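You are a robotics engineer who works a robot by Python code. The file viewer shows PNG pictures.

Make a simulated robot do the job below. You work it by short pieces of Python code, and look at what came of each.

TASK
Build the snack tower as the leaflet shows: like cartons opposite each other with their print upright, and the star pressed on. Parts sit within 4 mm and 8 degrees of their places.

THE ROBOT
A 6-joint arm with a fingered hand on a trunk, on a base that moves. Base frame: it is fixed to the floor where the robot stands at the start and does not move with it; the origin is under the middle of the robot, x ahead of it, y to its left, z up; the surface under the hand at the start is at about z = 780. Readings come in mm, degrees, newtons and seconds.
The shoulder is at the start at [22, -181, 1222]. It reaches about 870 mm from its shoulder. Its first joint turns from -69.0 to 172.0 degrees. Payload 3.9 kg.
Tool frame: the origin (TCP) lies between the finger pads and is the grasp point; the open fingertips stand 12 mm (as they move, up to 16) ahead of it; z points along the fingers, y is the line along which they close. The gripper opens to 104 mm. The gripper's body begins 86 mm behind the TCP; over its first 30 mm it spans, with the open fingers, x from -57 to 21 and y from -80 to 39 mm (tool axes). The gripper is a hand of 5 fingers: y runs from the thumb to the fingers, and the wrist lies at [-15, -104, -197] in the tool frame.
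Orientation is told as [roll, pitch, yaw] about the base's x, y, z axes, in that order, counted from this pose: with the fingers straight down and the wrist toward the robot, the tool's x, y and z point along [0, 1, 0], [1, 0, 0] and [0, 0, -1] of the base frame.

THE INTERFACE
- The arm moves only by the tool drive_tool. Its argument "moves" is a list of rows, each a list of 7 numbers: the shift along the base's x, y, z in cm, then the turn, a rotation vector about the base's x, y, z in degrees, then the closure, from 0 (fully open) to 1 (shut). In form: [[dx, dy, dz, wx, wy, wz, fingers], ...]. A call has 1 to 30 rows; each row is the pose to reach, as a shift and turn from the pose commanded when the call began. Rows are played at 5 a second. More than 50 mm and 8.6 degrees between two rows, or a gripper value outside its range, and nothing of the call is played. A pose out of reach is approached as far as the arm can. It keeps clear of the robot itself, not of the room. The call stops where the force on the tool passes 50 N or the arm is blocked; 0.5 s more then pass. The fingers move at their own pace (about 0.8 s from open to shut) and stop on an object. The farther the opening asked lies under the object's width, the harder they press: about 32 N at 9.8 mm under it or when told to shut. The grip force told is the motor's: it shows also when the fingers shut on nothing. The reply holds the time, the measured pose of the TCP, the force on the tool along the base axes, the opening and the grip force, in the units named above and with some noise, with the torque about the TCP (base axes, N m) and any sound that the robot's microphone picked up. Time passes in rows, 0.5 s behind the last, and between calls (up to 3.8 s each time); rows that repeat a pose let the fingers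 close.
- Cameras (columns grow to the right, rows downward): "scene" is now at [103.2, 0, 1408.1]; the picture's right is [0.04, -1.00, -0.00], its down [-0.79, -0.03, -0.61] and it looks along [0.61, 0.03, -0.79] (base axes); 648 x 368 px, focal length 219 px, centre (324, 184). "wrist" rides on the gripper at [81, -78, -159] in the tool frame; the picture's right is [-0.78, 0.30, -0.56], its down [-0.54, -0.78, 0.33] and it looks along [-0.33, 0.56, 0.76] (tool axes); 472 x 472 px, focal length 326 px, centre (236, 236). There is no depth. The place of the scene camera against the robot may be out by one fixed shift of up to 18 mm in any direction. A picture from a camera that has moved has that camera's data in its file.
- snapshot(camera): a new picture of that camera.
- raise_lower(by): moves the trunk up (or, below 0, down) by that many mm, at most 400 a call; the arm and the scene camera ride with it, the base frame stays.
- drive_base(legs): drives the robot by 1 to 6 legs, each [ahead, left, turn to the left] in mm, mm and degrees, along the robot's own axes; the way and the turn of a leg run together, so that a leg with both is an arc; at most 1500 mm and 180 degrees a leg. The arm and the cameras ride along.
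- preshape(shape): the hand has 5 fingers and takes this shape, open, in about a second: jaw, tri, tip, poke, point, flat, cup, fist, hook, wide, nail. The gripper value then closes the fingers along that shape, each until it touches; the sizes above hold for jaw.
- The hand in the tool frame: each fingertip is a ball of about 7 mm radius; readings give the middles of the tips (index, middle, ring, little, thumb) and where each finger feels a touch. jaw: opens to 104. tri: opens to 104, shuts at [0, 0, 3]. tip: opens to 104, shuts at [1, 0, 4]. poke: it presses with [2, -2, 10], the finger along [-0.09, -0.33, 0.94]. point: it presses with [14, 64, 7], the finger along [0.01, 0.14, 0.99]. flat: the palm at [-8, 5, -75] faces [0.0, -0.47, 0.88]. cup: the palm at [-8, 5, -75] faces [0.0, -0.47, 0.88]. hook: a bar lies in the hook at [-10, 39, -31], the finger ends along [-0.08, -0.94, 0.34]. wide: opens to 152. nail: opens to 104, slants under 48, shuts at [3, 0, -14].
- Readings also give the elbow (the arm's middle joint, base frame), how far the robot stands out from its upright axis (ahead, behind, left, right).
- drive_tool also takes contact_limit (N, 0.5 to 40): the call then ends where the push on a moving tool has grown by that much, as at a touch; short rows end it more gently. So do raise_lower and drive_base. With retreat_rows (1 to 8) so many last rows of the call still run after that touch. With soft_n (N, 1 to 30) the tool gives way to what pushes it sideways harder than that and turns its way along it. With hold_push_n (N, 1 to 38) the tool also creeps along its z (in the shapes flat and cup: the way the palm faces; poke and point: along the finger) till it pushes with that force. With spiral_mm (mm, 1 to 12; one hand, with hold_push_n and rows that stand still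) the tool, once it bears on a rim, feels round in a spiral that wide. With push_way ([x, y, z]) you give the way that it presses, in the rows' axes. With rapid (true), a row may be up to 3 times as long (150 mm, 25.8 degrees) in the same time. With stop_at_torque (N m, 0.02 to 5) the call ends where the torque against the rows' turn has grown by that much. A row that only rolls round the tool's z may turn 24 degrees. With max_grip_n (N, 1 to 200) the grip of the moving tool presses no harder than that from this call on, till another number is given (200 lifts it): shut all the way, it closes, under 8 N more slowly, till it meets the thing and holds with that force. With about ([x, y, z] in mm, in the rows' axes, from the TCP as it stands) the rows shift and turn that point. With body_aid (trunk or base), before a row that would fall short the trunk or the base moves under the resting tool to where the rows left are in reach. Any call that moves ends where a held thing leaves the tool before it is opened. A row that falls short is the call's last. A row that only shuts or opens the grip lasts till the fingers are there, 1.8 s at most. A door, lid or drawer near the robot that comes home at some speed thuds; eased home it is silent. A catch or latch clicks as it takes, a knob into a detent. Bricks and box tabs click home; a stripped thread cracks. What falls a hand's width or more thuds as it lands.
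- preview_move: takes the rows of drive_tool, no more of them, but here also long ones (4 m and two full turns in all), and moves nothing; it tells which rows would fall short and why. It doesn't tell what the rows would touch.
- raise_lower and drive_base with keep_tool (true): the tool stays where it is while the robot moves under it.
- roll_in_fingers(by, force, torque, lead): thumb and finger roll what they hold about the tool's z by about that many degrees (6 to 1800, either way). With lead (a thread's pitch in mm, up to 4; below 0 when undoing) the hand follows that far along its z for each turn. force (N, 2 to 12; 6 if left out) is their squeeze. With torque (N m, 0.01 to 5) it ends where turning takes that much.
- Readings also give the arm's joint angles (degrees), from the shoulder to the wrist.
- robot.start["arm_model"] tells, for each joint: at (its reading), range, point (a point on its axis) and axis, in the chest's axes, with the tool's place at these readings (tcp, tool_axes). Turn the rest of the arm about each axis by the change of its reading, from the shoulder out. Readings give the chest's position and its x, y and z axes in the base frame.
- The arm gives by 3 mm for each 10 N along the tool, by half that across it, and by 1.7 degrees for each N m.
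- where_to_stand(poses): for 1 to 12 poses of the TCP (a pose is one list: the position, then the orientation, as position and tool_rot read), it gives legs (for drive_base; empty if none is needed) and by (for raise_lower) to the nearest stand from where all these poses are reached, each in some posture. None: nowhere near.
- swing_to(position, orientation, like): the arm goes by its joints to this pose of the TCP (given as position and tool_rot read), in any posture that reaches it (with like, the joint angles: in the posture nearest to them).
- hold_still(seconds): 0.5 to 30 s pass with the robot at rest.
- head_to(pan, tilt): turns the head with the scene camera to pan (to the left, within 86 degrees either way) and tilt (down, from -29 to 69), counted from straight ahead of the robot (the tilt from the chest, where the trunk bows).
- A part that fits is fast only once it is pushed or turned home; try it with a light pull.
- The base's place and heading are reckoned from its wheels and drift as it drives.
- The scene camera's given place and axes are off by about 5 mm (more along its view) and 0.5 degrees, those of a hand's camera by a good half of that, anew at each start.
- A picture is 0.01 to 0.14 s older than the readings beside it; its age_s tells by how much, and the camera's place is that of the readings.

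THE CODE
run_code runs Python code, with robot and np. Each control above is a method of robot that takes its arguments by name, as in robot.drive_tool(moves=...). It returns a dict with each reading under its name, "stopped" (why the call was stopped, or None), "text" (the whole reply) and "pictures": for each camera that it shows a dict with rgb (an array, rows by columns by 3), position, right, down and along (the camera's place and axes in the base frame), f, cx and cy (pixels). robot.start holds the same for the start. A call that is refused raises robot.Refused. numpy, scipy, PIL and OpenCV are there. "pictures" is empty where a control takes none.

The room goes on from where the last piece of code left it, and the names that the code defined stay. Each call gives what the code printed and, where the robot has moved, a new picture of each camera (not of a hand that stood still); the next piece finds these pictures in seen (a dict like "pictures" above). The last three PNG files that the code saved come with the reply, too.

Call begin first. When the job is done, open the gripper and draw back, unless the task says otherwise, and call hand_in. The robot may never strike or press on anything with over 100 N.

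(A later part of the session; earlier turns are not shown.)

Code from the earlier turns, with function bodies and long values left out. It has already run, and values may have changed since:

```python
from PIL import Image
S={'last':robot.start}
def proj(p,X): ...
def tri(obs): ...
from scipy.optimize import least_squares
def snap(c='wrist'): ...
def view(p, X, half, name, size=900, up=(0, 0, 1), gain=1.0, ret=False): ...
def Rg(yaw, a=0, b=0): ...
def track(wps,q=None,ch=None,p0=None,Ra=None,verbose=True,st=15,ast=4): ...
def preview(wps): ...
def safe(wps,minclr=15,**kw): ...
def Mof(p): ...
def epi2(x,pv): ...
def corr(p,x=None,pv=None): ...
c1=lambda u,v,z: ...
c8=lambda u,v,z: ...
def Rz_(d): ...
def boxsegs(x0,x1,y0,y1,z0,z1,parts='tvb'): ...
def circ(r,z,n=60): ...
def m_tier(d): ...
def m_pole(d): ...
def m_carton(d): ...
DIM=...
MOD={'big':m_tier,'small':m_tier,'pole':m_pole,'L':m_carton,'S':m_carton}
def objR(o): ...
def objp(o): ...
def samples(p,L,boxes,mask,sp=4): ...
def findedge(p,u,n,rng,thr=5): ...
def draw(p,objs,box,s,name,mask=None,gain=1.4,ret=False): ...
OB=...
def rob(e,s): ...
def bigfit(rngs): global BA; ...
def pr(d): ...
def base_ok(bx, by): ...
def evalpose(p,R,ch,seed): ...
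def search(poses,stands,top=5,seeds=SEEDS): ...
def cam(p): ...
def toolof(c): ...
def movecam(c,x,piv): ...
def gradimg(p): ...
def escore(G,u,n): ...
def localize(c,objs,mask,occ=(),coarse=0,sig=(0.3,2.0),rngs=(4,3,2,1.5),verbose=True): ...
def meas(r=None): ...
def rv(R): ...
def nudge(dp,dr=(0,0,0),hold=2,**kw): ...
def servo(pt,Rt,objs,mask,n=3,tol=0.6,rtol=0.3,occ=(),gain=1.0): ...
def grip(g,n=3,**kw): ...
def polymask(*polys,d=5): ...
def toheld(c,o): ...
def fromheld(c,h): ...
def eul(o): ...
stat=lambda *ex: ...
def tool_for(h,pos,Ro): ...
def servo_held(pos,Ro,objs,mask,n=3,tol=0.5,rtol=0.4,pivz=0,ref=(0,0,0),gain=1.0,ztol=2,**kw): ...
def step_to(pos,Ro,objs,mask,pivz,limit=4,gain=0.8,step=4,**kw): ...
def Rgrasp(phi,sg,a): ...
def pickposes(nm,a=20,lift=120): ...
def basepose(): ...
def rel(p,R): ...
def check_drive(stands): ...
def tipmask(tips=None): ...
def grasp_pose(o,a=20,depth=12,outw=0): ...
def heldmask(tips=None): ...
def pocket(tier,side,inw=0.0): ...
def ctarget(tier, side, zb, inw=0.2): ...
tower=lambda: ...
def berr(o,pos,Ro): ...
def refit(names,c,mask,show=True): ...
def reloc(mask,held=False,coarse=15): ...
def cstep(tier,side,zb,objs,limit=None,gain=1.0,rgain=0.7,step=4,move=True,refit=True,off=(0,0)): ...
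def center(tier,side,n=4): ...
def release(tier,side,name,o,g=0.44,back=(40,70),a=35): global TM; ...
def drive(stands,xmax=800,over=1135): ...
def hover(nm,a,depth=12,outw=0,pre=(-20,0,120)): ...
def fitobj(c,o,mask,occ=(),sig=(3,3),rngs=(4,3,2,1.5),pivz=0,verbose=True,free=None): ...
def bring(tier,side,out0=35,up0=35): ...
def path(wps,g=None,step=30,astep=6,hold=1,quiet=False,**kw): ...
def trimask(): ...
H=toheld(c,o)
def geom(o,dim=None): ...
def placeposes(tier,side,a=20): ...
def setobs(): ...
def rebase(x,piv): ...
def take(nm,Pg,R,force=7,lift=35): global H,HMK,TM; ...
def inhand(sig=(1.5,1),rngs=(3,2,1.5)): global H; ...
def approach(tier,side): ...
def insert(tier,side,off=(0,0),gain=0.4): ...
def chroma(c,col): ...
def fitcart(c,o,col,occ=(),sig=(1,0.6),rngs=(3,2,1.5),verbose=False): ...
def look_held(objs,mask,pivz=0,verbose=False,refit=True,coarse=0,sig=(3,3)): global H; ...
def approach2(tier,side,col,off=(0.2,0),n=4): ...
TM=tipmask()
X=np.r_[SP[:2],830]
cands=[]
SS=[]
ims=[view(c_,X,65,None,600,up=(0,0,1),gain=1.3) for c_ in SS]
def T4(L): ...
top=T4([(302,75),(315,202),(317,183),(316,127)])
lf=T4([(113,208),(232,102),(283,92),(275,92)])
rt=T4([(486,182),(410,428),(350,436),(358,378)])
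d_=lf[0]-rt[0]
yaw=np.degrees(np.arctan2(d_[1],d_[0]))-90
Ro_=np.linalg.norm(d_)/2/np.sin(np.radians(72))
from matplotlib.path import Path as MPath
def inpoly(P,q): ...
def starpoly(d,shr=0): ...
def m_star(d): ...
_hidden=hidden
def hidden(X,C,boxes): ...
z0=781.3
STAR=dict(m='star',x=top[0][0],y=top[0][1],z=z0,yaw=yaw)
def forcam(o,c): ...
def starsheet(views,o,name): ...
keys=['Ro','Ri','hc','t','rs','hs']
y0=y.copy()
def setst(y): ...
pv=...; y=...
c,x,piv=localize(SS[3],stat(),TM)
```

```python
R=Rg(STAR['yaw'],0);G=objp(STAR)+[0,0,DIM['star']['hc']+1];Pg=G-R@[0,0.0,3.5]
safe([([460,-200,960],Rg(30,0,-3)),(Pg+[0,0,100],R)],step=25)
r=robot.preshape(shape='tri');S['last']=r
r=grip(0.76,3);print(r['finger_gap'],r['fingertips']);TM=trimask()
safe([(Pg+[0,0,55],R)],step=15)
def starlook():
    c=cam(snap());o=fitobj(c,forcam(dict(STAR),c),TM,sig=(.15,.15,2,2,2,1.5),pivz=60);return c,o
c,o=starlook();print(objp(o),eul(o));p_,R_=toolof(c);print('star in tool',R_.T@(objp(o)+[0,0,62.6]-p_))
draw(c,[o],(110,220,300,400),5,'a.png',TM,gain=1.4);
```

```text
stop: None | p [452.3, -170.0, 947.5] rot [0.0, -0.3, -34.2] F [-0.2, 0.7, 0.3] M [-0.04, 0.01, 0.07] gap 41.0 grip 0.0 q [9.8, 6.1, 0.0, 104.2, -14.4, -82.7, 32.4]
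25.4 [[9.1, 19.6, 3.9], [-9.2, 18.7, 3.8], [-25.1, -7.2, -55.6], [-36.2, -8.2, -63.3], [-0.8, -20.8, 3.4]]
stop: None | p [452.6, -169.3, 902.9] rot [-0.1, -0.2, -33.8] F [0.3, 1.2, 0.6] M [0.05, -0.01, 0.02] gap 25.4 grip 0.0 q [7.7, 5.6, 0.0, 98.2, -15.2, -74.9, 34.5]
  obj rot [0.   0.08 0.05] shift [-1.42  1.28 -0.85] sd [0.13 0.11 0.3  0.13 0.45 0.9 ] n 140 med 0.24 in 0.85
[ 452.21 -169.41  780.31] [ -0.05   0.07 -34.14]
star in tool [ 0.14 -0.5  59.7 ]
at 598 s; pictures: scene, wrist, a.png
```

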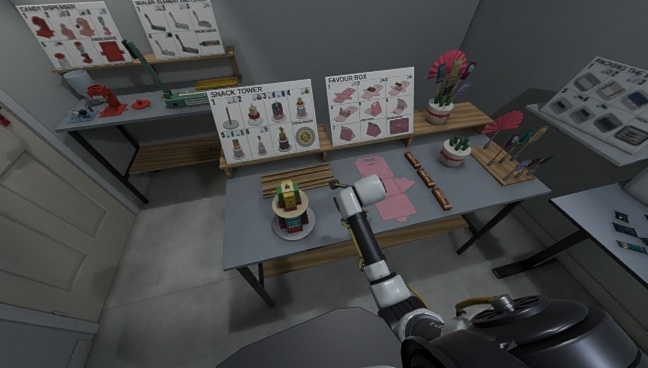

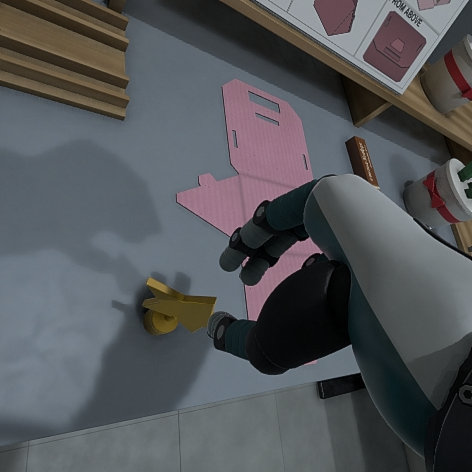

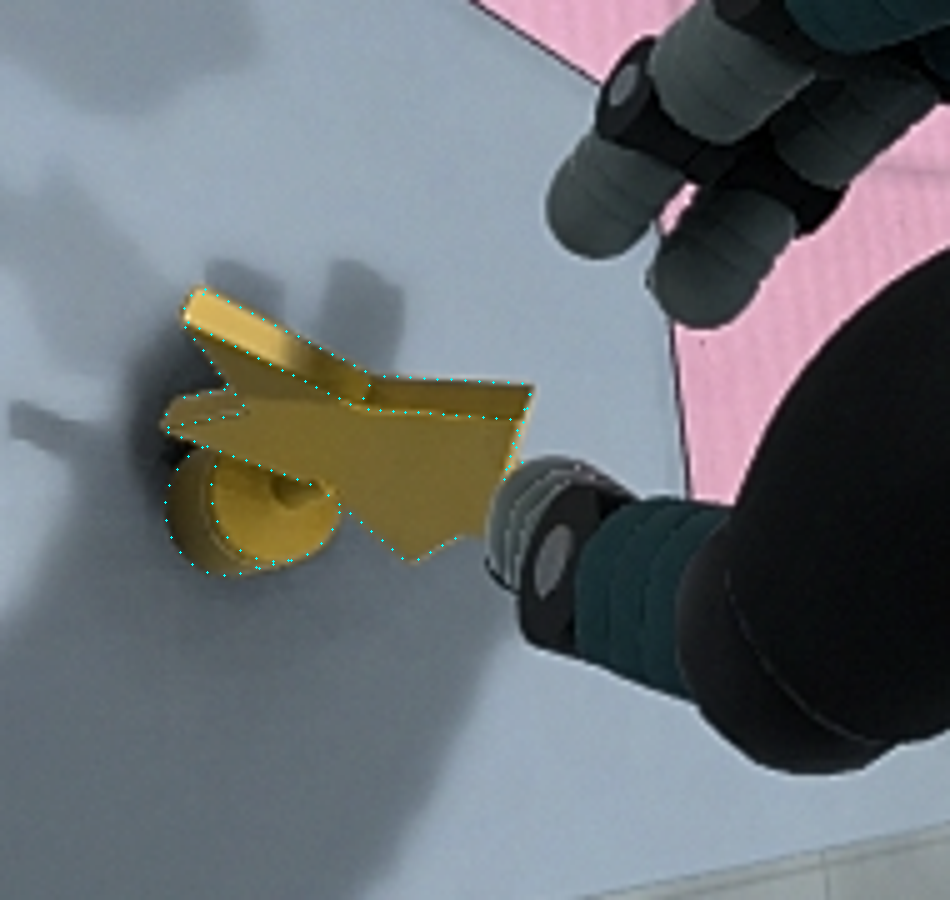

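```python
STAR.update(x=o['x'],y=o['y'])
r=nudge([0,0,-55],step=6,contact_limit=2.5)
for i in range(3):
    c,o=starlook();p_,R_=toolof(c);e=R_.T@(objp(o)+[0,0,62.6]-p_)-[0,0.8,3.5];print('star in tool err',e,eul(o))
    if np.abs(e[:2]).max()<0.8 and abs(e[2])<2 or i==2:break
    nudge(R_@e*0.8,quiet=True)
draw(c,[o],(130,220,320,400),5,'a.png',TM,gain=1.4);
```

```text
stop: None | p [453.8, -171.8, 848.4] rot [-0.1, -0.2, -33.8] F [-0.2, 0.0, 0.2] M [-0.03, -0.02, 0.02] gap 25.4 grip 0.1 q [6.4, 5.1, 0.0, 89.2, -16.7, -65.1, 37.6]
  obj rot [-0.07  0.06  0.18] shift [ 0.53 -0.07 -0.9 ] sd [0.13 0.11 0.32 0.14 0.43 0.71] n 135 med 0.22 in 0.84
star in tool err [ 1.4  -2.83  1.09] [ -0.09   0.01 -34.01]
  obj rot [-0.02 -0.02  0.36] shift [ 1.96  1.39 -0.16] sd [0.13 0.12 0.33 0.15 0.48 0.85] n 120 med 0.22 in 0.88
star in tool err [ 0.24 -0.76 -0.42] [ -0.01  -0.03 -33.83]
at 602 s; pictures: scene, wrist, a.png
```

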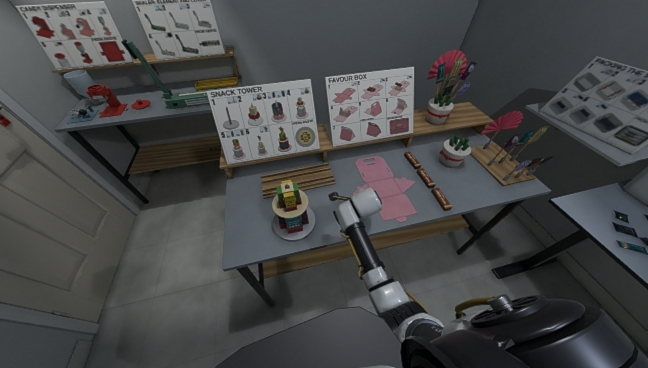

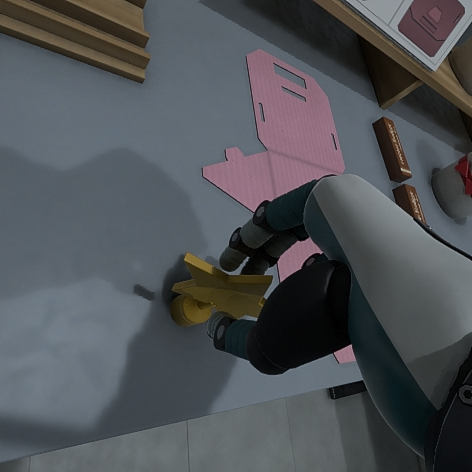

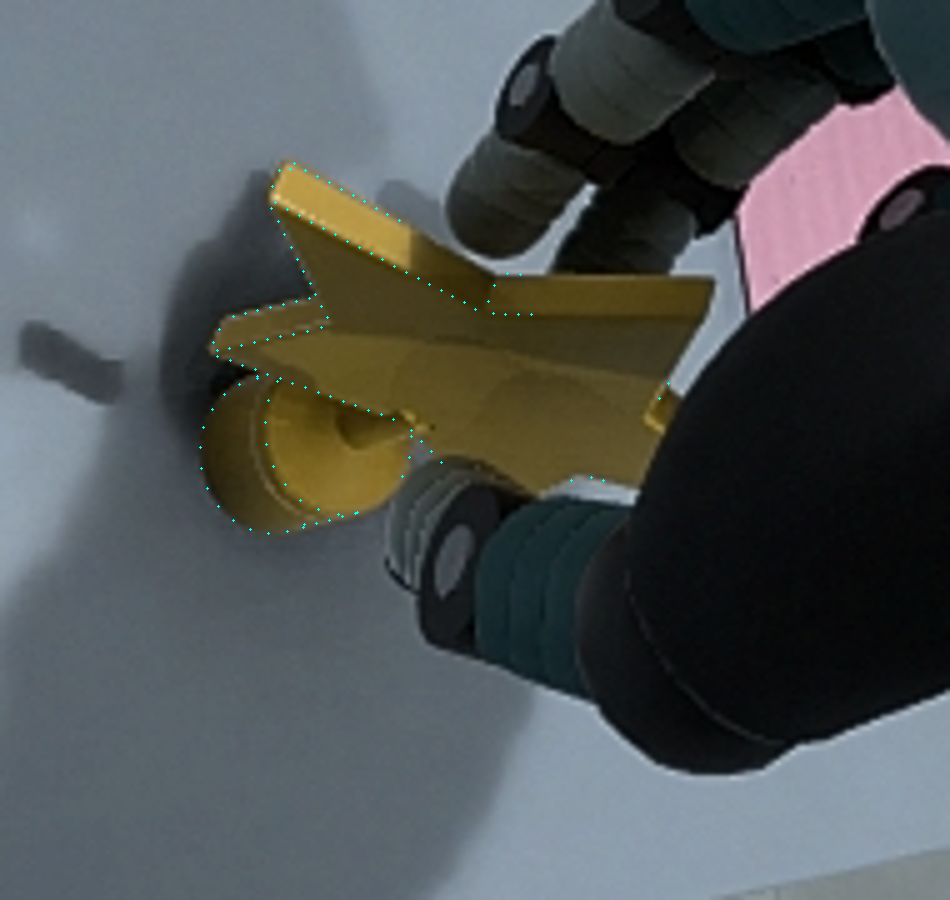

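```python
stat()
print(STAR, DIM['star'])
print(OB['pole'])
```

```text
{'m': 'star', 'x': np.float64(452.2144857450631), 'y': np.float64(-169.41346533252545), 'z': np.float64(781.1593087293857), 'yaw': np.float64(-34.187578581008424)} {'Ro': np.float64(40.78057913509192), 'Ri': np.float64(20.476648018773226), 'hc': np.float64(61.58124641672243), 't': np.float64(5.177238080269783), 'rs': np.float64(11.522569674093534), 'hs': np.float64(21.777631943713633)}
{'m': 'pole', 'x': np.float64(529.2435749446845), 'y': np.float64(70.97073286518915), 'z': 781.2, 'yaw': np.float64(-5.730564602025007)}
at 602 s; pictures: none, as the robot has not moved
```

```python
r=grip(1.0,5,max_grip_n=25);print(r['text'])
c=cam(snap());HMK=heldmask()
o=fitobj(c,forcam(dict(STAR),c),HMK,sig=(2,2),pivz=60)
H=toheld(c,o);print(H['t'],rv(H['R']),objp(o),eul(objR(o)))
draw(c,[o],(110,150,350,390),4,'a.png',mask=HMK)
```

```text
t: 604.0
position: [452.5, -168.8, 846.7]
tool_rot: [-0.1, -0.2, -33.8]
contact_force: [-1.0, 0.0, 0.4]
mean force: [-0.12, 0.01, 0.22]
moment: [-0.02, 0.02, 0.01]
finger_gap: 1.6
grip_force: 24.8
shape: tri
fingertips: [[2.6, 6.2, 4.3], [-9.1, 4.5, 2.9], [-25.7, -6.4, -64.2], [-35.7, -5.8, -69.1], [-0.2, -8.9, 2.4]]
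touch: [[2.9, 1.5, 2.6], [-7.8, 0.8, 3.0], -, -, [-0.1, -4.2, 1.6]]
joint angles: [6.2, 4.8, 0.0, 89.3, -17.1, -64.9, 37.7]
elbow: [53.8, -61.7, 1021.9]
joints allow a turn about the tool's z of: [120.0, -150.0]
trunk travel left (down, up): [-452.0, 5.0]
robot x, y, heading: [-19.2, 149.7, -0.0]
stands out: [516.0, 301.0, 284.0, 382.0]
chest position: [-50.0, 146.2, 1348.3]
chest axes: [[1.0, -0.0015, -0.0007], [0.0015, 1.0, 0.0023], [0.0007, -0.0023, 1.0]]
head pan, tilt: [-20.1, 49.9]
  obj rot [-0.78 -0.25 -1.15] shift [-0.82  1.24 -1.02] sd [0.56 0.25 0.83 0.3  0.91 1.63] n 73 med 0.45 in 0.56
Traceback (most recent call last):
  File "code126", line 4, in <module>
    H=toheld(c,o);print(H['t'],rv(H['R']),objp(o),eul(objR(o)))
                                                  ~~~^^^^^^^^^
  File "code41", line 27, in eul
    def eul(o): return Rot.from_matrix(objR(o)).as_euler('xyz',degrees=True)
                                       ~~~~^^^
  File "code33", line 30, in objR
    def objR(o): return o.get('R0',np.eye(3))@Rz_(o['yaw'])@Rot.from_rotvec(np.radians([o.get('rx',0),o.get('ry',0),0])).as_matrix()
                        ^^^^^
AttributeError: 'numpy.ndarray' object has no attribute 'get'
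at 604 s; pictures: scene, wrist
```

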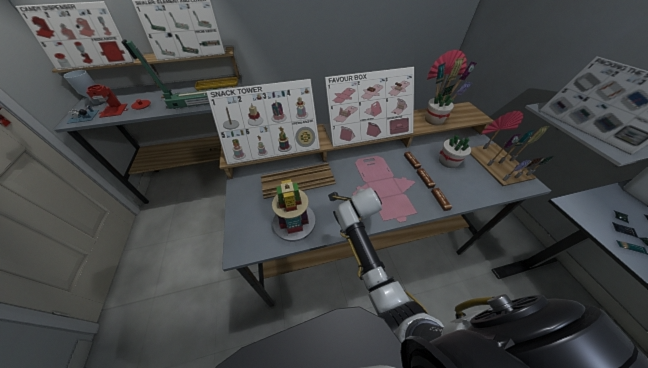

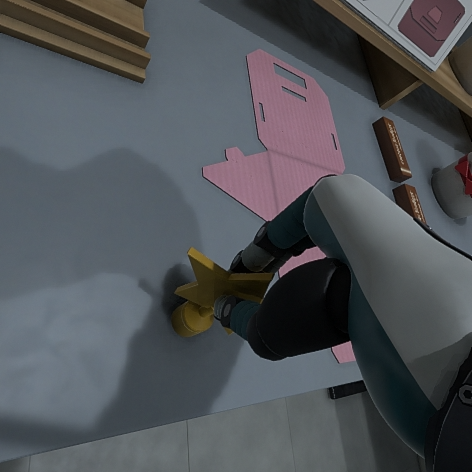

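```python
print(H['t'],rv(H['R']),objp(o),eul(o))
r=nudge([0,0,30],step=8);print(r['text'])
c=cam(snap());HMK=heldmask()
o=fitobj(c,forcam(fromheld(c,H),c),HMK,sig=(2,2),pivz=60)
print(objp(o),eul(o))
draw(c,[o],(150,230,290,350),7,'a.png',mask=HMK,gain=2)
```

```text
[-2.04 -1.22 66.55] [125.15 128.15  -0.18] [ 451.65 -168.99  780.14] [ -0.5   -0.65 -35.34]
stop: None | p [450.4, -169.1, 878.8] rot [-0.2, -0.2, -33.8] F [-0.2, 0.2, 0.2] M [-0.01, -0.01, 0.0] gap 0.6 grip 25.5 q [6.2, 5.0, 0.0, 95.1, -16.2, -70.5, 35.8]
t: 605.3
position: [450.4, -169.1, 878.8]
tool_rot: [-0.2, -0.2, -33.8]
contact_force: [-0.2, 0.2, 0.2]
mean force: [0.0, 0.09, 0.26]
moment: [-0.01, -0.01, 0.0]
finger_gap: 0.6
grip_force: 25.5
shape: tri
fingertips: [[7.2, 5.9, 3.7], [-7.1, 4.6, 2.8], [-25.7, -4.1, -65.1], [-36.9, -6.2, -70.7], [1.1, -9.4, 2.2]]
touch: [[6.1, 1.4, 3.5], [-7.2, 0.6, 2.6], -, -, [1.5, -5.0, 2.8]]
joint angles: [6.2, 5.0, 0.0, 95.1, -16.2, -70.5, 35.8]
elbow: [55.1, -61.5, 1024.0]
joints allow a turn about the tool's z of: [140.0, -170.0]
trunk travel left (down, up): [-452.0, 5.0]
robot x, y, heading: [-19.2, 149.7, -0.0]
stands out: [513.0, 301.0, 284.0, 381.0]
chest position: [-50.0, 146.2, 1348.3]
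chest axes: [[1.0, -0.0015, -0.0007], [0.0015, 1.0, 0.0023], [0.0007, -0.0023, 1.0]]
head pan, tilt: [-20.1, 49.9]
  obj rot [-0.95  0.54 -0.31] shift [ 0.03  2.33 -0.55] sd [0.46 0.22 0.54 0.24 0.79 1.16] n 83 med 0.27 in 0.71
[ 446.5  -168.46  808.9 ] [ -1.66  -0.83 -35.71]
at 605 s; pictures: scene, wrist, a.png
```

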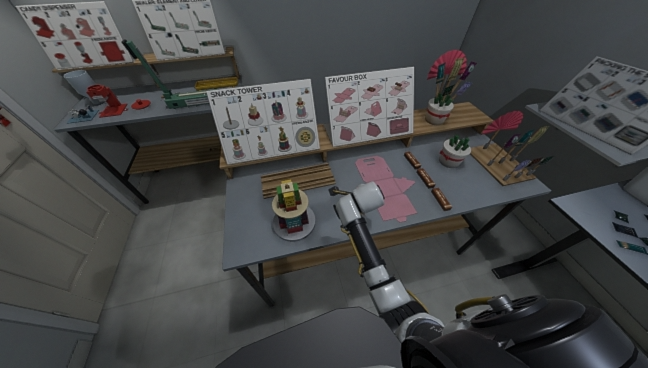

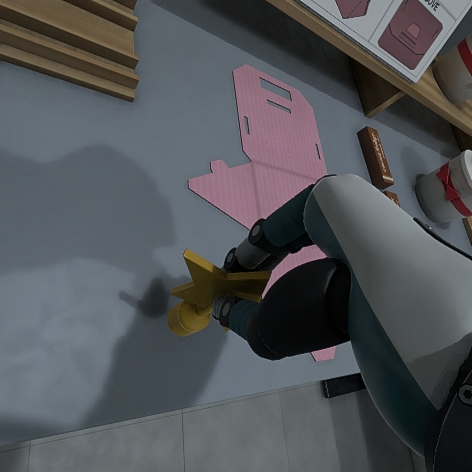

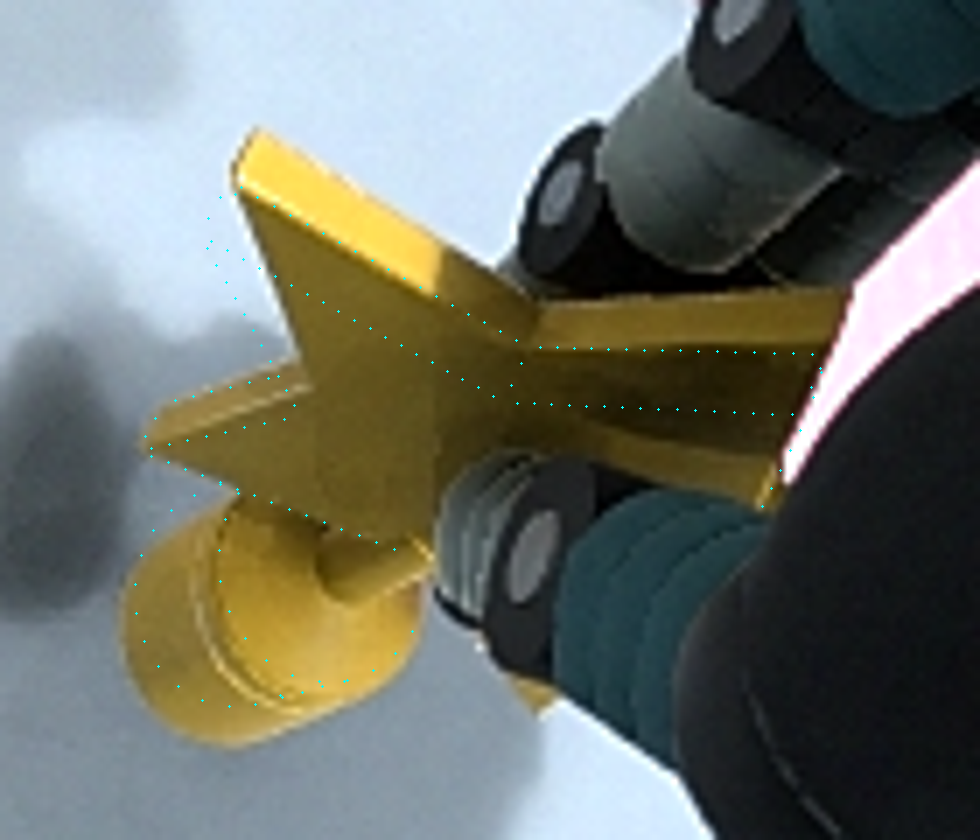

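```python
r=robot.hold_still(seconds=2);S['last']=r;print(r['fingertips'],r['touch'],r['finger_gap'])
c=cam(snap());HMK=heldmask()
o=fitobj(c,forcam(fromheld(c,H),c),HMK,sig=(8,6),pivz=60,rngs=(12,9,6,4,3,2,1.5))
print(objp(o),eul(o))
draw(c,[o],(150,230,290,350),7,'a.png',mask=HMK,gain=2)
```

```text
[[9.3, 5.0, 3.9], [-10.3, 6.5, 4.1], [-25.7, -4.1, -65.1], [-36.9, -6.2, -70.7], [-1.3, -8.4, 2.7]] [[8.4, 1.1, 2.9], [-10.1, 2.2, 2.8], None, None, [-1.0, -5.4, 2.1]] 1.9
  obj rot [3.84 6.79 3.83] shift [ 0.46 -0.19  0.74] sd [0.25 0.14 0.41 0.13 0.51 0.89] n 148 med 0.17 in 0.9
[ 440.41 -166.2   810.39] [ -1.1    7.08 -31.61]
at 607 s; pictures: scene, wrist, a.png
```

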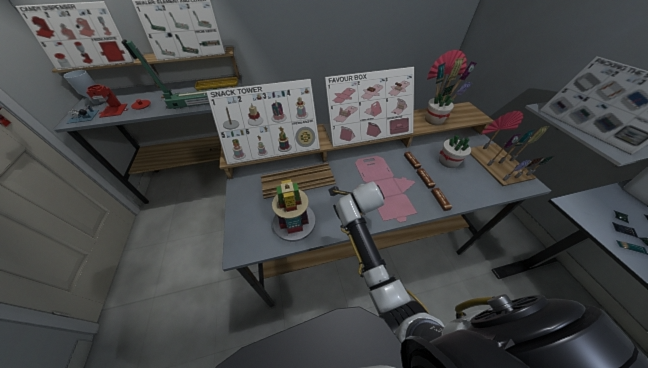

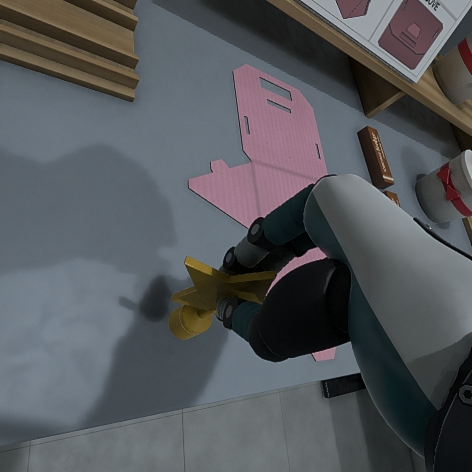

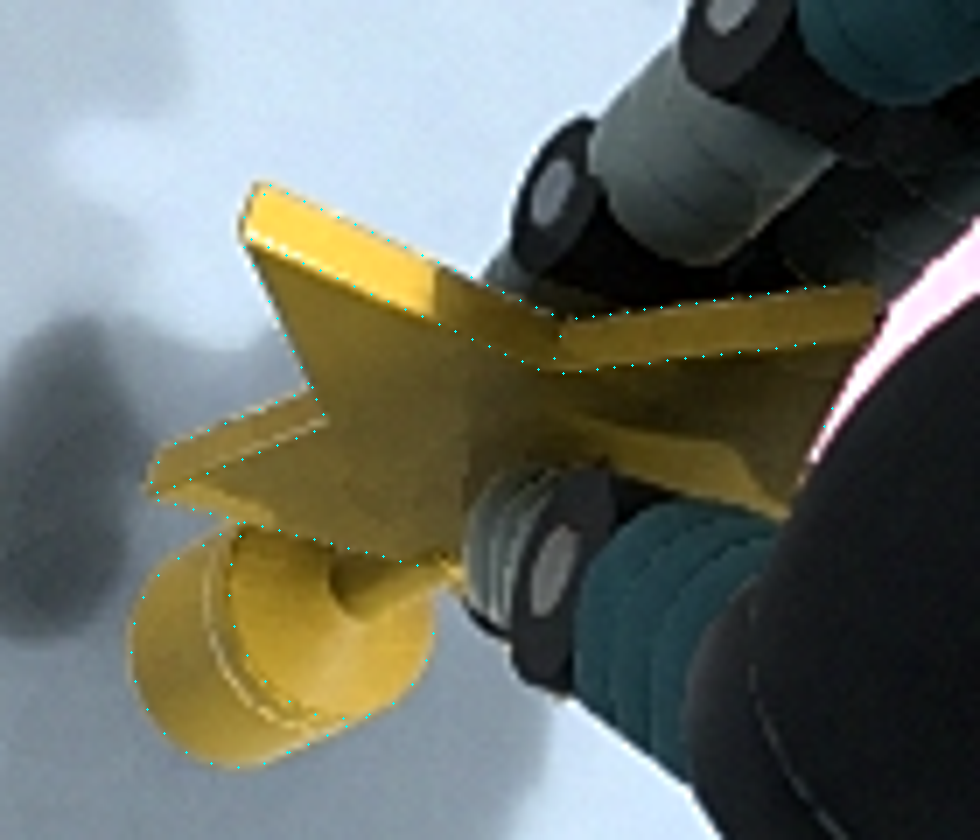

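```python
H=toheld(c,o)
def starfit(c,mask,occ=(),wide=False,verbose=False):
    global H
    o=fitobj(c,forcam(fromheld(c,H),c),mask,occ=occ,sig=(5,3) ,pivz=60,rngs=(9,6,4,3,2,1.5) if wide else (5,4,3,2,1.5),verbose=verbose)
    H=toheld(c,o);return o
for i in range(5):
    r=robot.hold_still(seconds=1.5);S['last']=r
    c=cam(snap());o=starfit(c,heldmask(),wide=True,verbose=True)
    print(np.array(r['fingertips'])[[0,1,4]].tolist(),r['finger_gap'],objp(o),eul(o))
draw(c,[o],(150,230,290,350),7,'a.png',mask=HMK,gain=2)
```

```text
obj rot [-1.47  0.42 -2.19] shift [-0.05  0.24 -0.19] sd [0.27 0.13 0.36 0.12 0.46 0.74] n 154 med 0.18 in 0.89
[[6.6, 4.8, 3.8], [-10.2, 5.7, 2.8], [-1.3, -8.4, 2.7]] 1.4 [ 440.   -167.22  810.2 ] [ -2.57   6.64 -33.98]
  obj rot [-1.07 -2.12 -0.21] shift [-0.07  0.4   0.41] sd [0.26 0.13 0.37 0.13 0.5  0.84] n 145 med 0.16 in 0.88
[[8.4, 5.3, 4.0], [-10.6, 4.6, 3.7], [0.3, -9.9, 1.7]] 2.3 [ 442.12 -167.94  810.38] [ -2.28   4.29 -34.17]
  obj rot [ 1.78 -0.99  0.19] shift [ 0.36  0.49 -0.13] sd [0.25 0.14 0.4  0.14 0.51 0.9 ] n 145 med 0.17 in 0.9
[[5.7, 4.8, 2.4], [-11.5, 5.2, 2.8], [-0.1, -10.0, 2.1]] 2.6 [ 443.5  -165.61  810.22] [ -0.25   4.46 -33.82]
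  obj rot [-1.99  2.7  -1.62] shift [0.26 1.43 1.22] sd [0.41 0.24 0.76 0.22 0.91 1.63] n 101 med 0.41 in 0.58
[[11.1, 2.4, 2.7], [-13.7, 5.4, 3.8], [-3.1, -10.0, 2.5]] 1.5 [ 441.03 -166.09  811.63] [ -3.42   5.54 -35.72]
  obj rot [ 1.98 -1.93  6.67] shift [-1.58 -3.1  -0.75] sd [0.26 0.15 0.41 0.16 0.64 1.17] n 145 med 0.18 in 0.91
[[6.9, 3.7, 2.8], [-10.9, 6.1, 2.8], [-3.1, -10.0, 2.5]] 2.4 [ 441.32 -167.81  810.73] [ -0.72   4.96 -28.8 ]
at 615 s; pictures: scene, wrist, a.png
```

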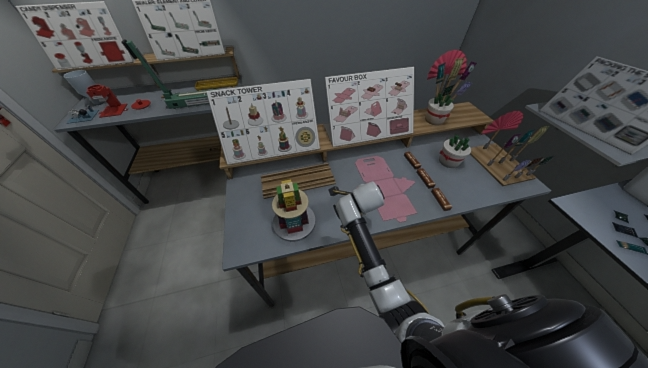

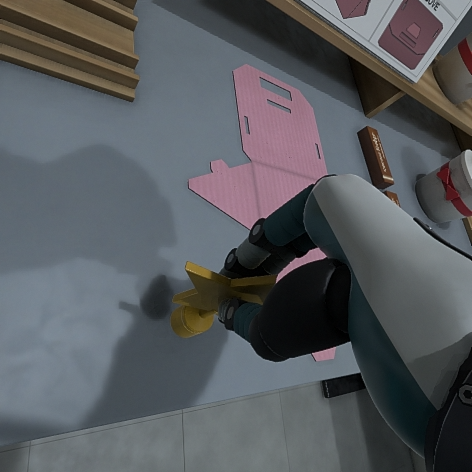

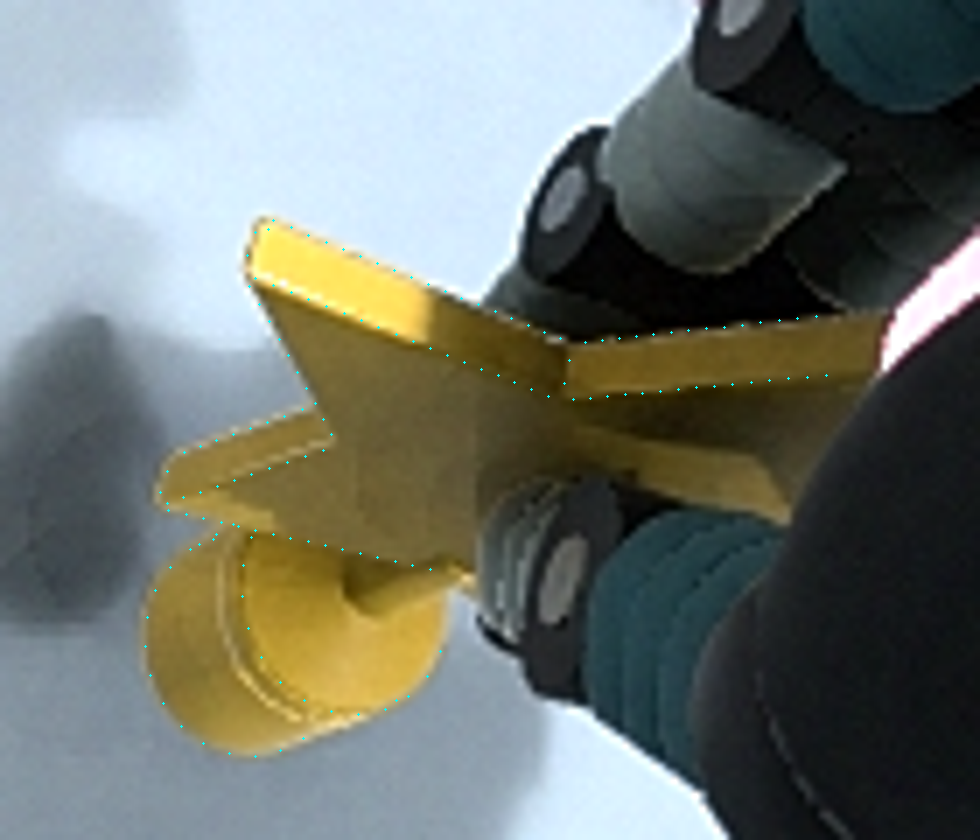

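```python
r=nudge([0,0,-22],step=6,contact_limit=4)
r=grip(1.0,5,max_grip_n=8);print(r['grip_force'],r['finger_gap'])
for i in range(5):
    r=robot.hold_still(seconds=1.0);S['last']=r
    c=cam(snap());o=starfit(c,heldmask(),wide=True,verbose=True)
    print(np.array(r['fingertips'])[[0,1,4]].tolist(),r['finger_gap'],r['grip_force'],objp(o),eul(o))
draw(c,[o],(150,230,290,350),7,'a.png',mask=HMK,gain=2)
```

```text
stop: None | p [452.0, -168.5, 856.9] rot [-0.1, -0.2, -33.8] F [0.1, -0.1, -0.2] M [0.03, 0.02, -0.02] gap 2.4 grip 25.1 q [6.2, 4.9, 0.0, 91.0, -16.8, -66.5, 37.1]
8.0 3.3
  obj rot [-2.02 -1.98 -1.88] shift [0.06 2.3  1.16] sd [0.26 0.16 0.41 0.18 0.68 1.29] n 142 med 0.21 in 0.89
[[8.0, 5.1, 4.0], [-8.3, 6.2, 2.5], [-0.7, -11.5, 2.5]] 2.8 8.2 [ 446.04 -167.76  792.39] [ -1.53   2.34 -30.65]
  obj rot [-0.05 -0.02  0.  ] shift [-0.07  0.27  0.44] sd [0.25 0.16 0.41 0.17 0.66 1.28] n 139 med 0.19 in 0.89
[[8.0, 5.1, 4.0], [-8.3, 6.2, 2.5], [-0.7, -11.5, 2.5]] 2.8 7.4 [ 446.   -167.52  792.83] [ -1.56   2.29 -30.65]
  obj rot [-0.29  0.05 -1.68] shift [0.07 0.52 0.46] sd [0.24 0.16 0.41 0.17 0.64 1.25] n 147 med 0.19 in 0.86
[[8.0, 5.1, 4.0], [-8.3, 6.2, 2.5], [0.1, -11.5, 3.0]] 2.7 8.4 [ 446.01 -167.21  793.29] [ -1.83   2.18 -32.34]
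  obj rot [-0.   -0.    0.01] shift [-0.01  0.04  0.07] sd [0.24 0.16 0.42 0.17 0.64 1.25] n 147 med 0.19 in 0.87
[[8.0, 5.1, 4.0], [-8.3, 6.2, 2.5], [0.1, -11.5, 3.0]] 2.7 7.5 [ 446.01 -167.19  793.36] [ -1.83   2.18 -32.33]
  obj rot [-0.09  0.48 -1.82] shift [ 0.21 -0.06 -0.3 ] sd [0.26 0.16 0.43 0.19 0.67 1.29] n 144 med 0.17 in 0.9
[[8.0, 5.1, 4.0], [-8.3, 6.2, 2.5], [0.2, -12.0, 2.8]] 3.0 8.5 [ 445.7  -167.25  793.1 ] [ -2.18   2.53 -34.17]
at 622 s; pictures: scene, wrist, a.png
```

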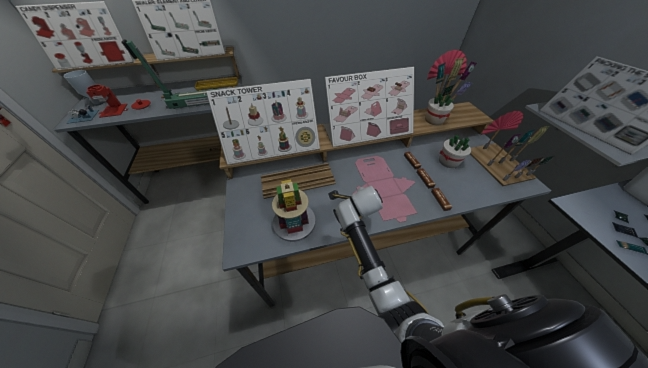

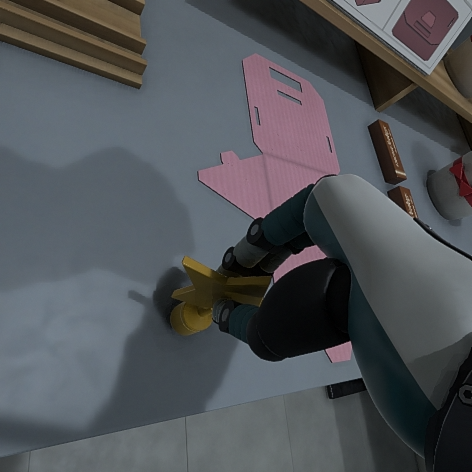

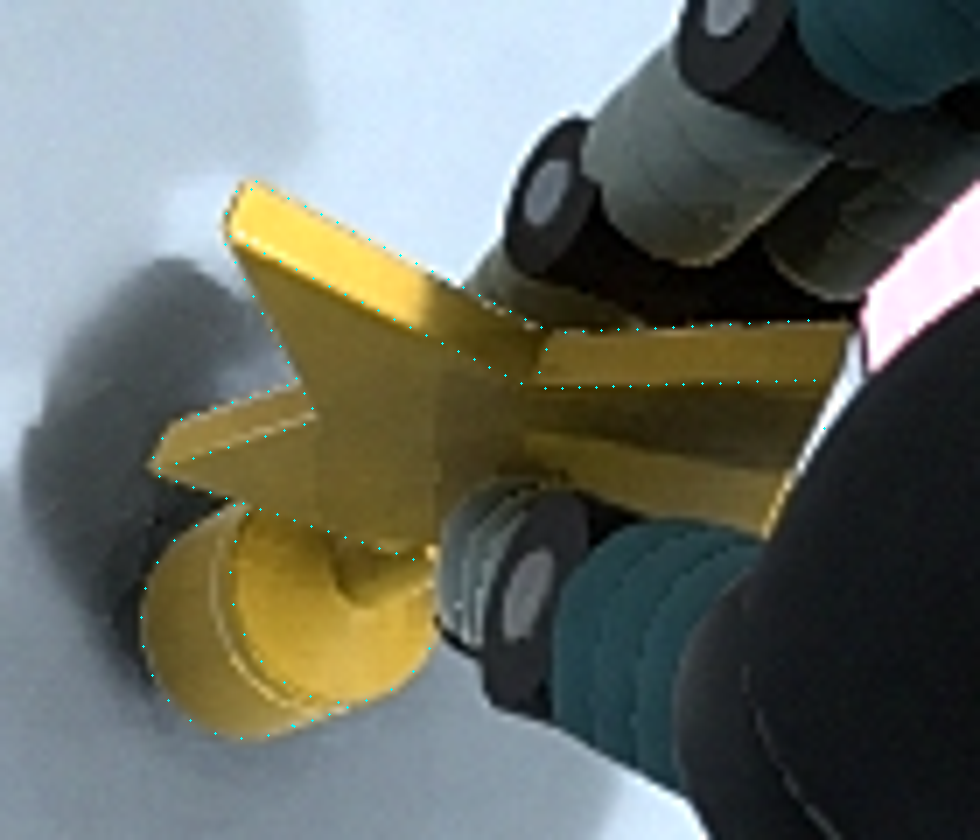

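```python
p,R=toolof(c);pt,Rt=tool_for(H,objp(o),Rz_(-34));print(pt-p,rv(Rt@R.T))
r=nudge(pt-p,rv(Rt@R.T),step=3)
c=cam(snap());o=starfit(c,heldmask(),wide=True,verbose=True);print(objp(o),eul(o))
r=nudge([0,0,-5],step=2,contact_limit=1.5,hold=3)
for i in range(12):
    c=cam(snap());o=starfit(c,heldmask());F=r.get('mean force',r['contact_force'])
    print(r['position'],r['stopped'],F,objp(o),eul(o))
    if F[2]>0.9 or r['stopped']:break
    r=nudge([0,0,-1],step=1,contact_limit=1.5,hold=3,quiet=True)
draw(c,[o],(150,230,290,350),7,'a.png',mask=HMK,gain=2)
```

```text
[-3.66 -0.42  0.24] [ 0.38 -3.31  0.12]
stop: None | p [449.1, -169.9, 856.5] rot [2.3, -2.4, -34.0] F [0.2, 0.2, 0.5] M [0.0, -0.01, 0.01] gap 3.0 grip 8.7 q [3.5, 5.5, 0.0, 93.2, -16.3, -63.3, 38.9]
  obj rot [0.2  0.06 0.05] shift [ 0.18 -0.5  -0.79] sd [0.26 0.16 0.43 0.25 0.65 1.25] n 144 med 0.16 in 0.93
[ 445.71 -167.67  791.98] [  0.32   0.3  -34.14]
stop: None | p [447.9, -169.3, 850.8] rot [2.3, -2.4, -34.0] F [-0.6, -0.2, 0.4] M [-0.02, 0.01, 0.01] gap 3.0 grip 7.9 q [3.4, 5.3, 0.0, 92.3, -16.7, -62.2, 39.2]
[447.9, -169.3, 850.8] None [0.09, -0.26, -0.06] [ 445.18 -166.99  786.98] [  0.18   0.23 -34.2 ]
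[447.4, -168.0, 850.2] None [-0.19, -0.03, -0.27] [ 445.73 -166.63  785.28] [  0.27   0.34 -34.22]
[446.9, -168.9, 849.7] None [0.1, 0.03, -0.31] [ 445.27 -166.51  783.79] [  0.94   1.08 -34.81]
[448.5, -169.7, 848.5] None [-0.06, -0.24, -0.28] [ 444.79 -166.79  782.93] [ -0.34   2.02 -33.5 ]
[449.4, -168.3, 849.2] stopped in row 3: the force on the tool changed by as much as was asked; the commanded pose now lies on the row's line, as far along as the tool got [-0.47, 0.01, 1.03] [ 444.66 -165.67  782.39] [ -0.53   2.2  -32.96]
at 629 s; pictures: scene, wrist, a.png
```

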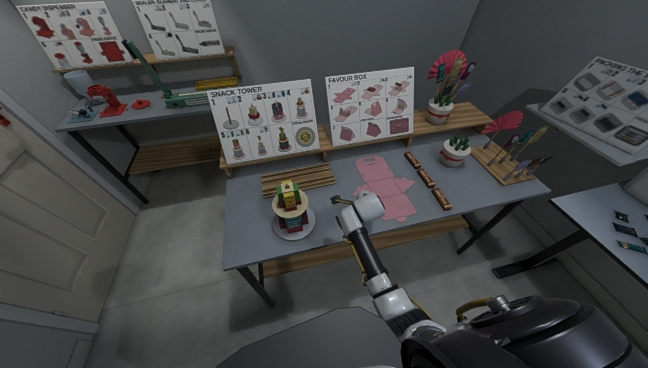

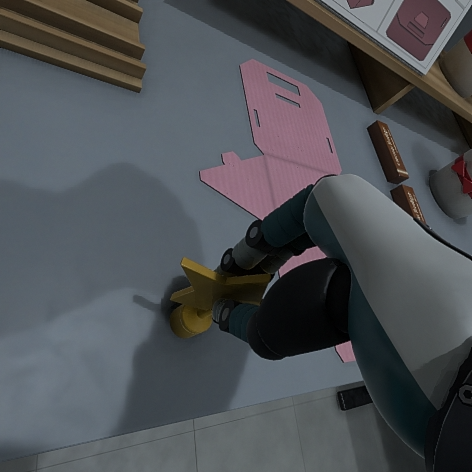

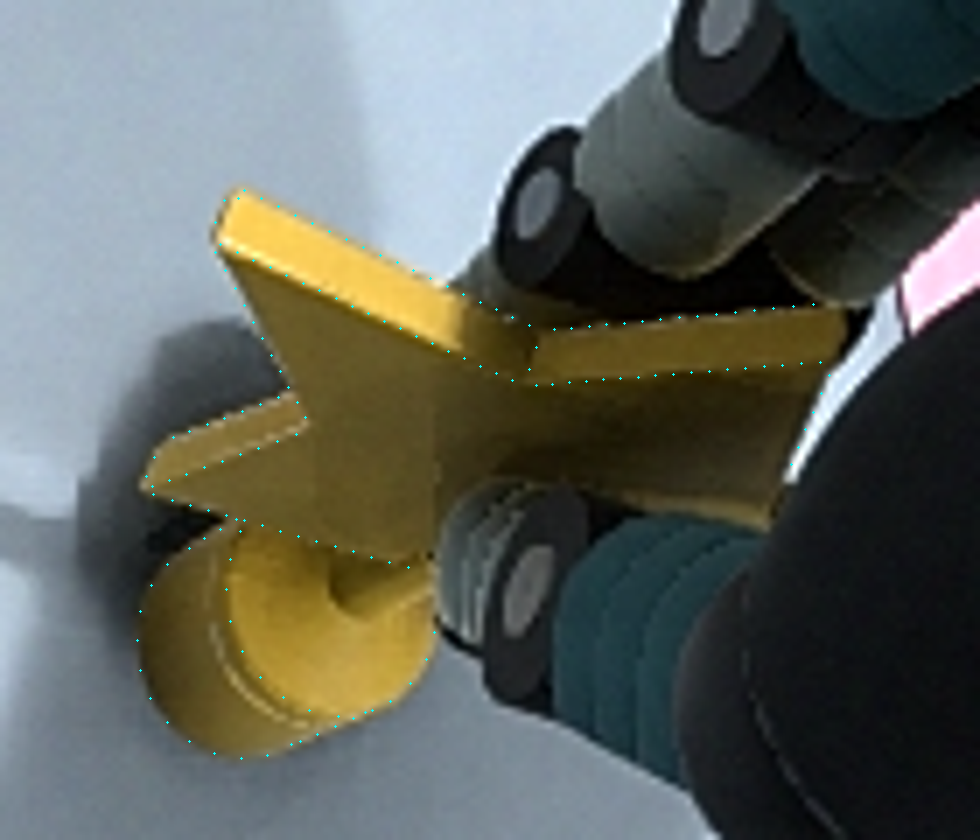

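```python
r=nudge([0,0,20],step=5)
Rc=S['R'].copy();p0=S['p'].copy()
Rt=Rz_(28.3)@Rc
wps=[(p0+[20,0,100],Rc),(np.array([500,-180,1120.]),Rt)]
q,e,m,s,cl=track(wps,verbose=True);print(q,e,m,s,cl);print(preview(wps))
```

```text
stop: None | p [449.2, -168.1, 867.5] rot [2.3, -2.4, -34.0] F [-0.5, -0.4, -0.2] M [0.0, 0.0, 0.01] gap 1.3 grip 7.7 q [3.9, 5.5, 0.0, 94.9, -16.0, -65.2, 38.3]
  trk [ 469. -168.  969.] [ 12.   7. 104. -13. -82.  33.] err 0.0 margin 29.0 sv 93.9 clr 113 top
  trk [ 500. -180. 1120.] [ 29.  23. 112.  22. -99.  14.] err 0.0 margin 15.7 sv 69.0 clr 113 top
[ 28.59  23.4    0.   111.64  21.56 -99.33  13.98] 0.0005489279374737146 15.666856643624698 69.0238246392643 113.1844197093886
every row is in reach
fingertips at the last pose, as now bent (base frame): [[506.0, -172.0, 1115.0], [505.0, -190.0, 1114.0], [490.0, -207.0, 1183.0], [487.0, -219.0, 1187.0], [489.0, -179.0, 1115.0]]
at 631 s; pictures: scene, wrist
```

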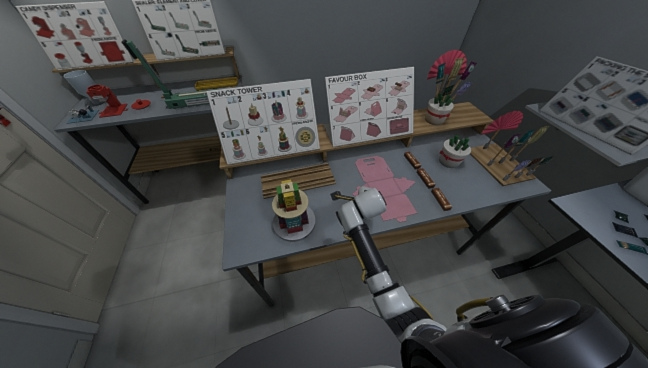

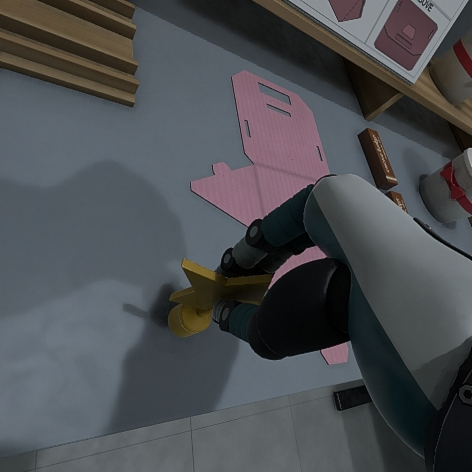

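```python
r=safe(wps,step=15);print(r['touch'],r['finger_gap'])
c=cam(snap());o=starfit(c,heldmask(),wide=True,verbose=True);print(objp(o),eul(o),H['t'])
draw(c,[o],(150,230,290,350),7,'a.png',mask=HMK,gain=2)
```

```text
stop: None | p [499.7, -181.8, 1119.8] rot [2.3, -2.7, -5.6] F [-0.1, -0.4, 0.0] M [0.03, 0.0, 0.01] gap 1.6 grip 8.0 q [28.5, 23.1, 0.0, 112.4, 21.1, -99.8, 14.0]
[[8.1, 0.5, 4.0], [-9.1, 1.3, 4.2], None, None, [1.1, -5.1, 3.2]] 1.6
  obj rot [1.81 0.08 3.18] shift [ 0.97 -0.65 -1.29] sd [0.2  0.18 0.34 0.38 0.36 0.87] n 150 med 0.16 in 0.91
[ 496.62 -180.55 1051.22] [ 1.32  2.18 -1.43] [-1.92 -6.96 66.48]
at 636 s; pictures: scene, wrist, a.png
```

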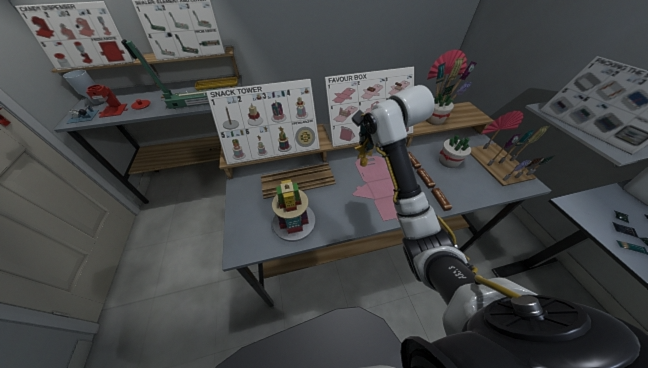

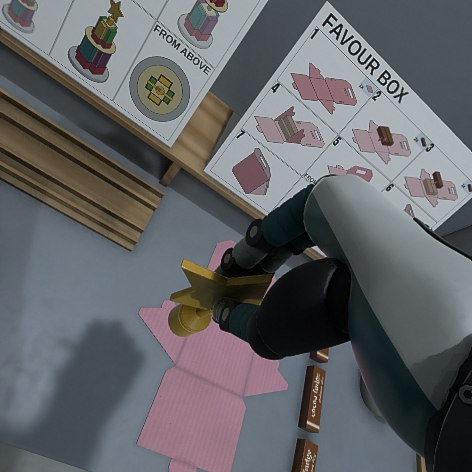

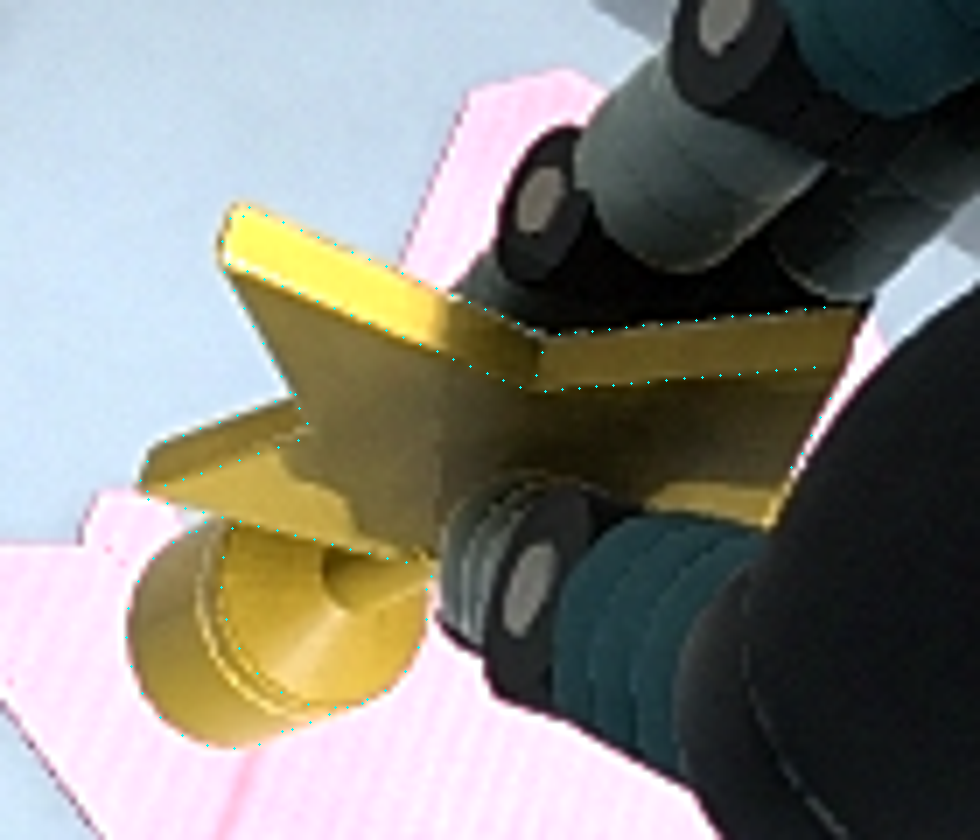

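```python
Image.fromarray(c['rgb']).crop((50,0,230,150)).resize((1080,900),Image.BICUBIC).save('b.png')
r=drive([(-15,395,0)],xmax=830,over=1100);print(r['position'],r['touch'],r['finger_gap'])
r=robot.head_to(pan=-25,tilt=45)
c=cam(snap());o=starfit(c,heldmask(),wide=True,verbose=True);print(objp(o),eul(o),H['t'])
draw(c,[o]+stat(),(0,120,352,472),3,'a.png',mask=HMK,gain=1.6)
```

```text
drive clr 172 pole base ok True tcp x max 506 min dist pole 23.0 z 1122.0
stop: None | p [504.7, 69.8, 1120.5] rot [2.2, -2.7, -5.4] F [0.1, -0.1, 0.6] M [-0.01, 0.01, -0.03] gap 0.9 grip 8.3 q [28.5, 23.0, 0.0, 112.5, 21.1, -99.7, 13.9]
base [-15.2, 401.3, -0.3]
[504.7, 69.8, 1120.5] [[8.9, -0.5, 4.0], [-9.2, 0.9, 3.9], None, None, [0.7, -6.0, 2.8]] 0.9
  obj rot [0.77 0.31 0.83] shift [ 0.19  0.08 -0.88] sd [0.21 0.18 0.35 0.35 0.33 0.81] n 153 med 0.15 in 0.88
[ 499.84   68.65 1050.92] [ 2.17  2.62 -0.4 ] [-1.13 -7.24 67.34]
at 639 s; pictures: scene, wrist, b.png, a.png
```

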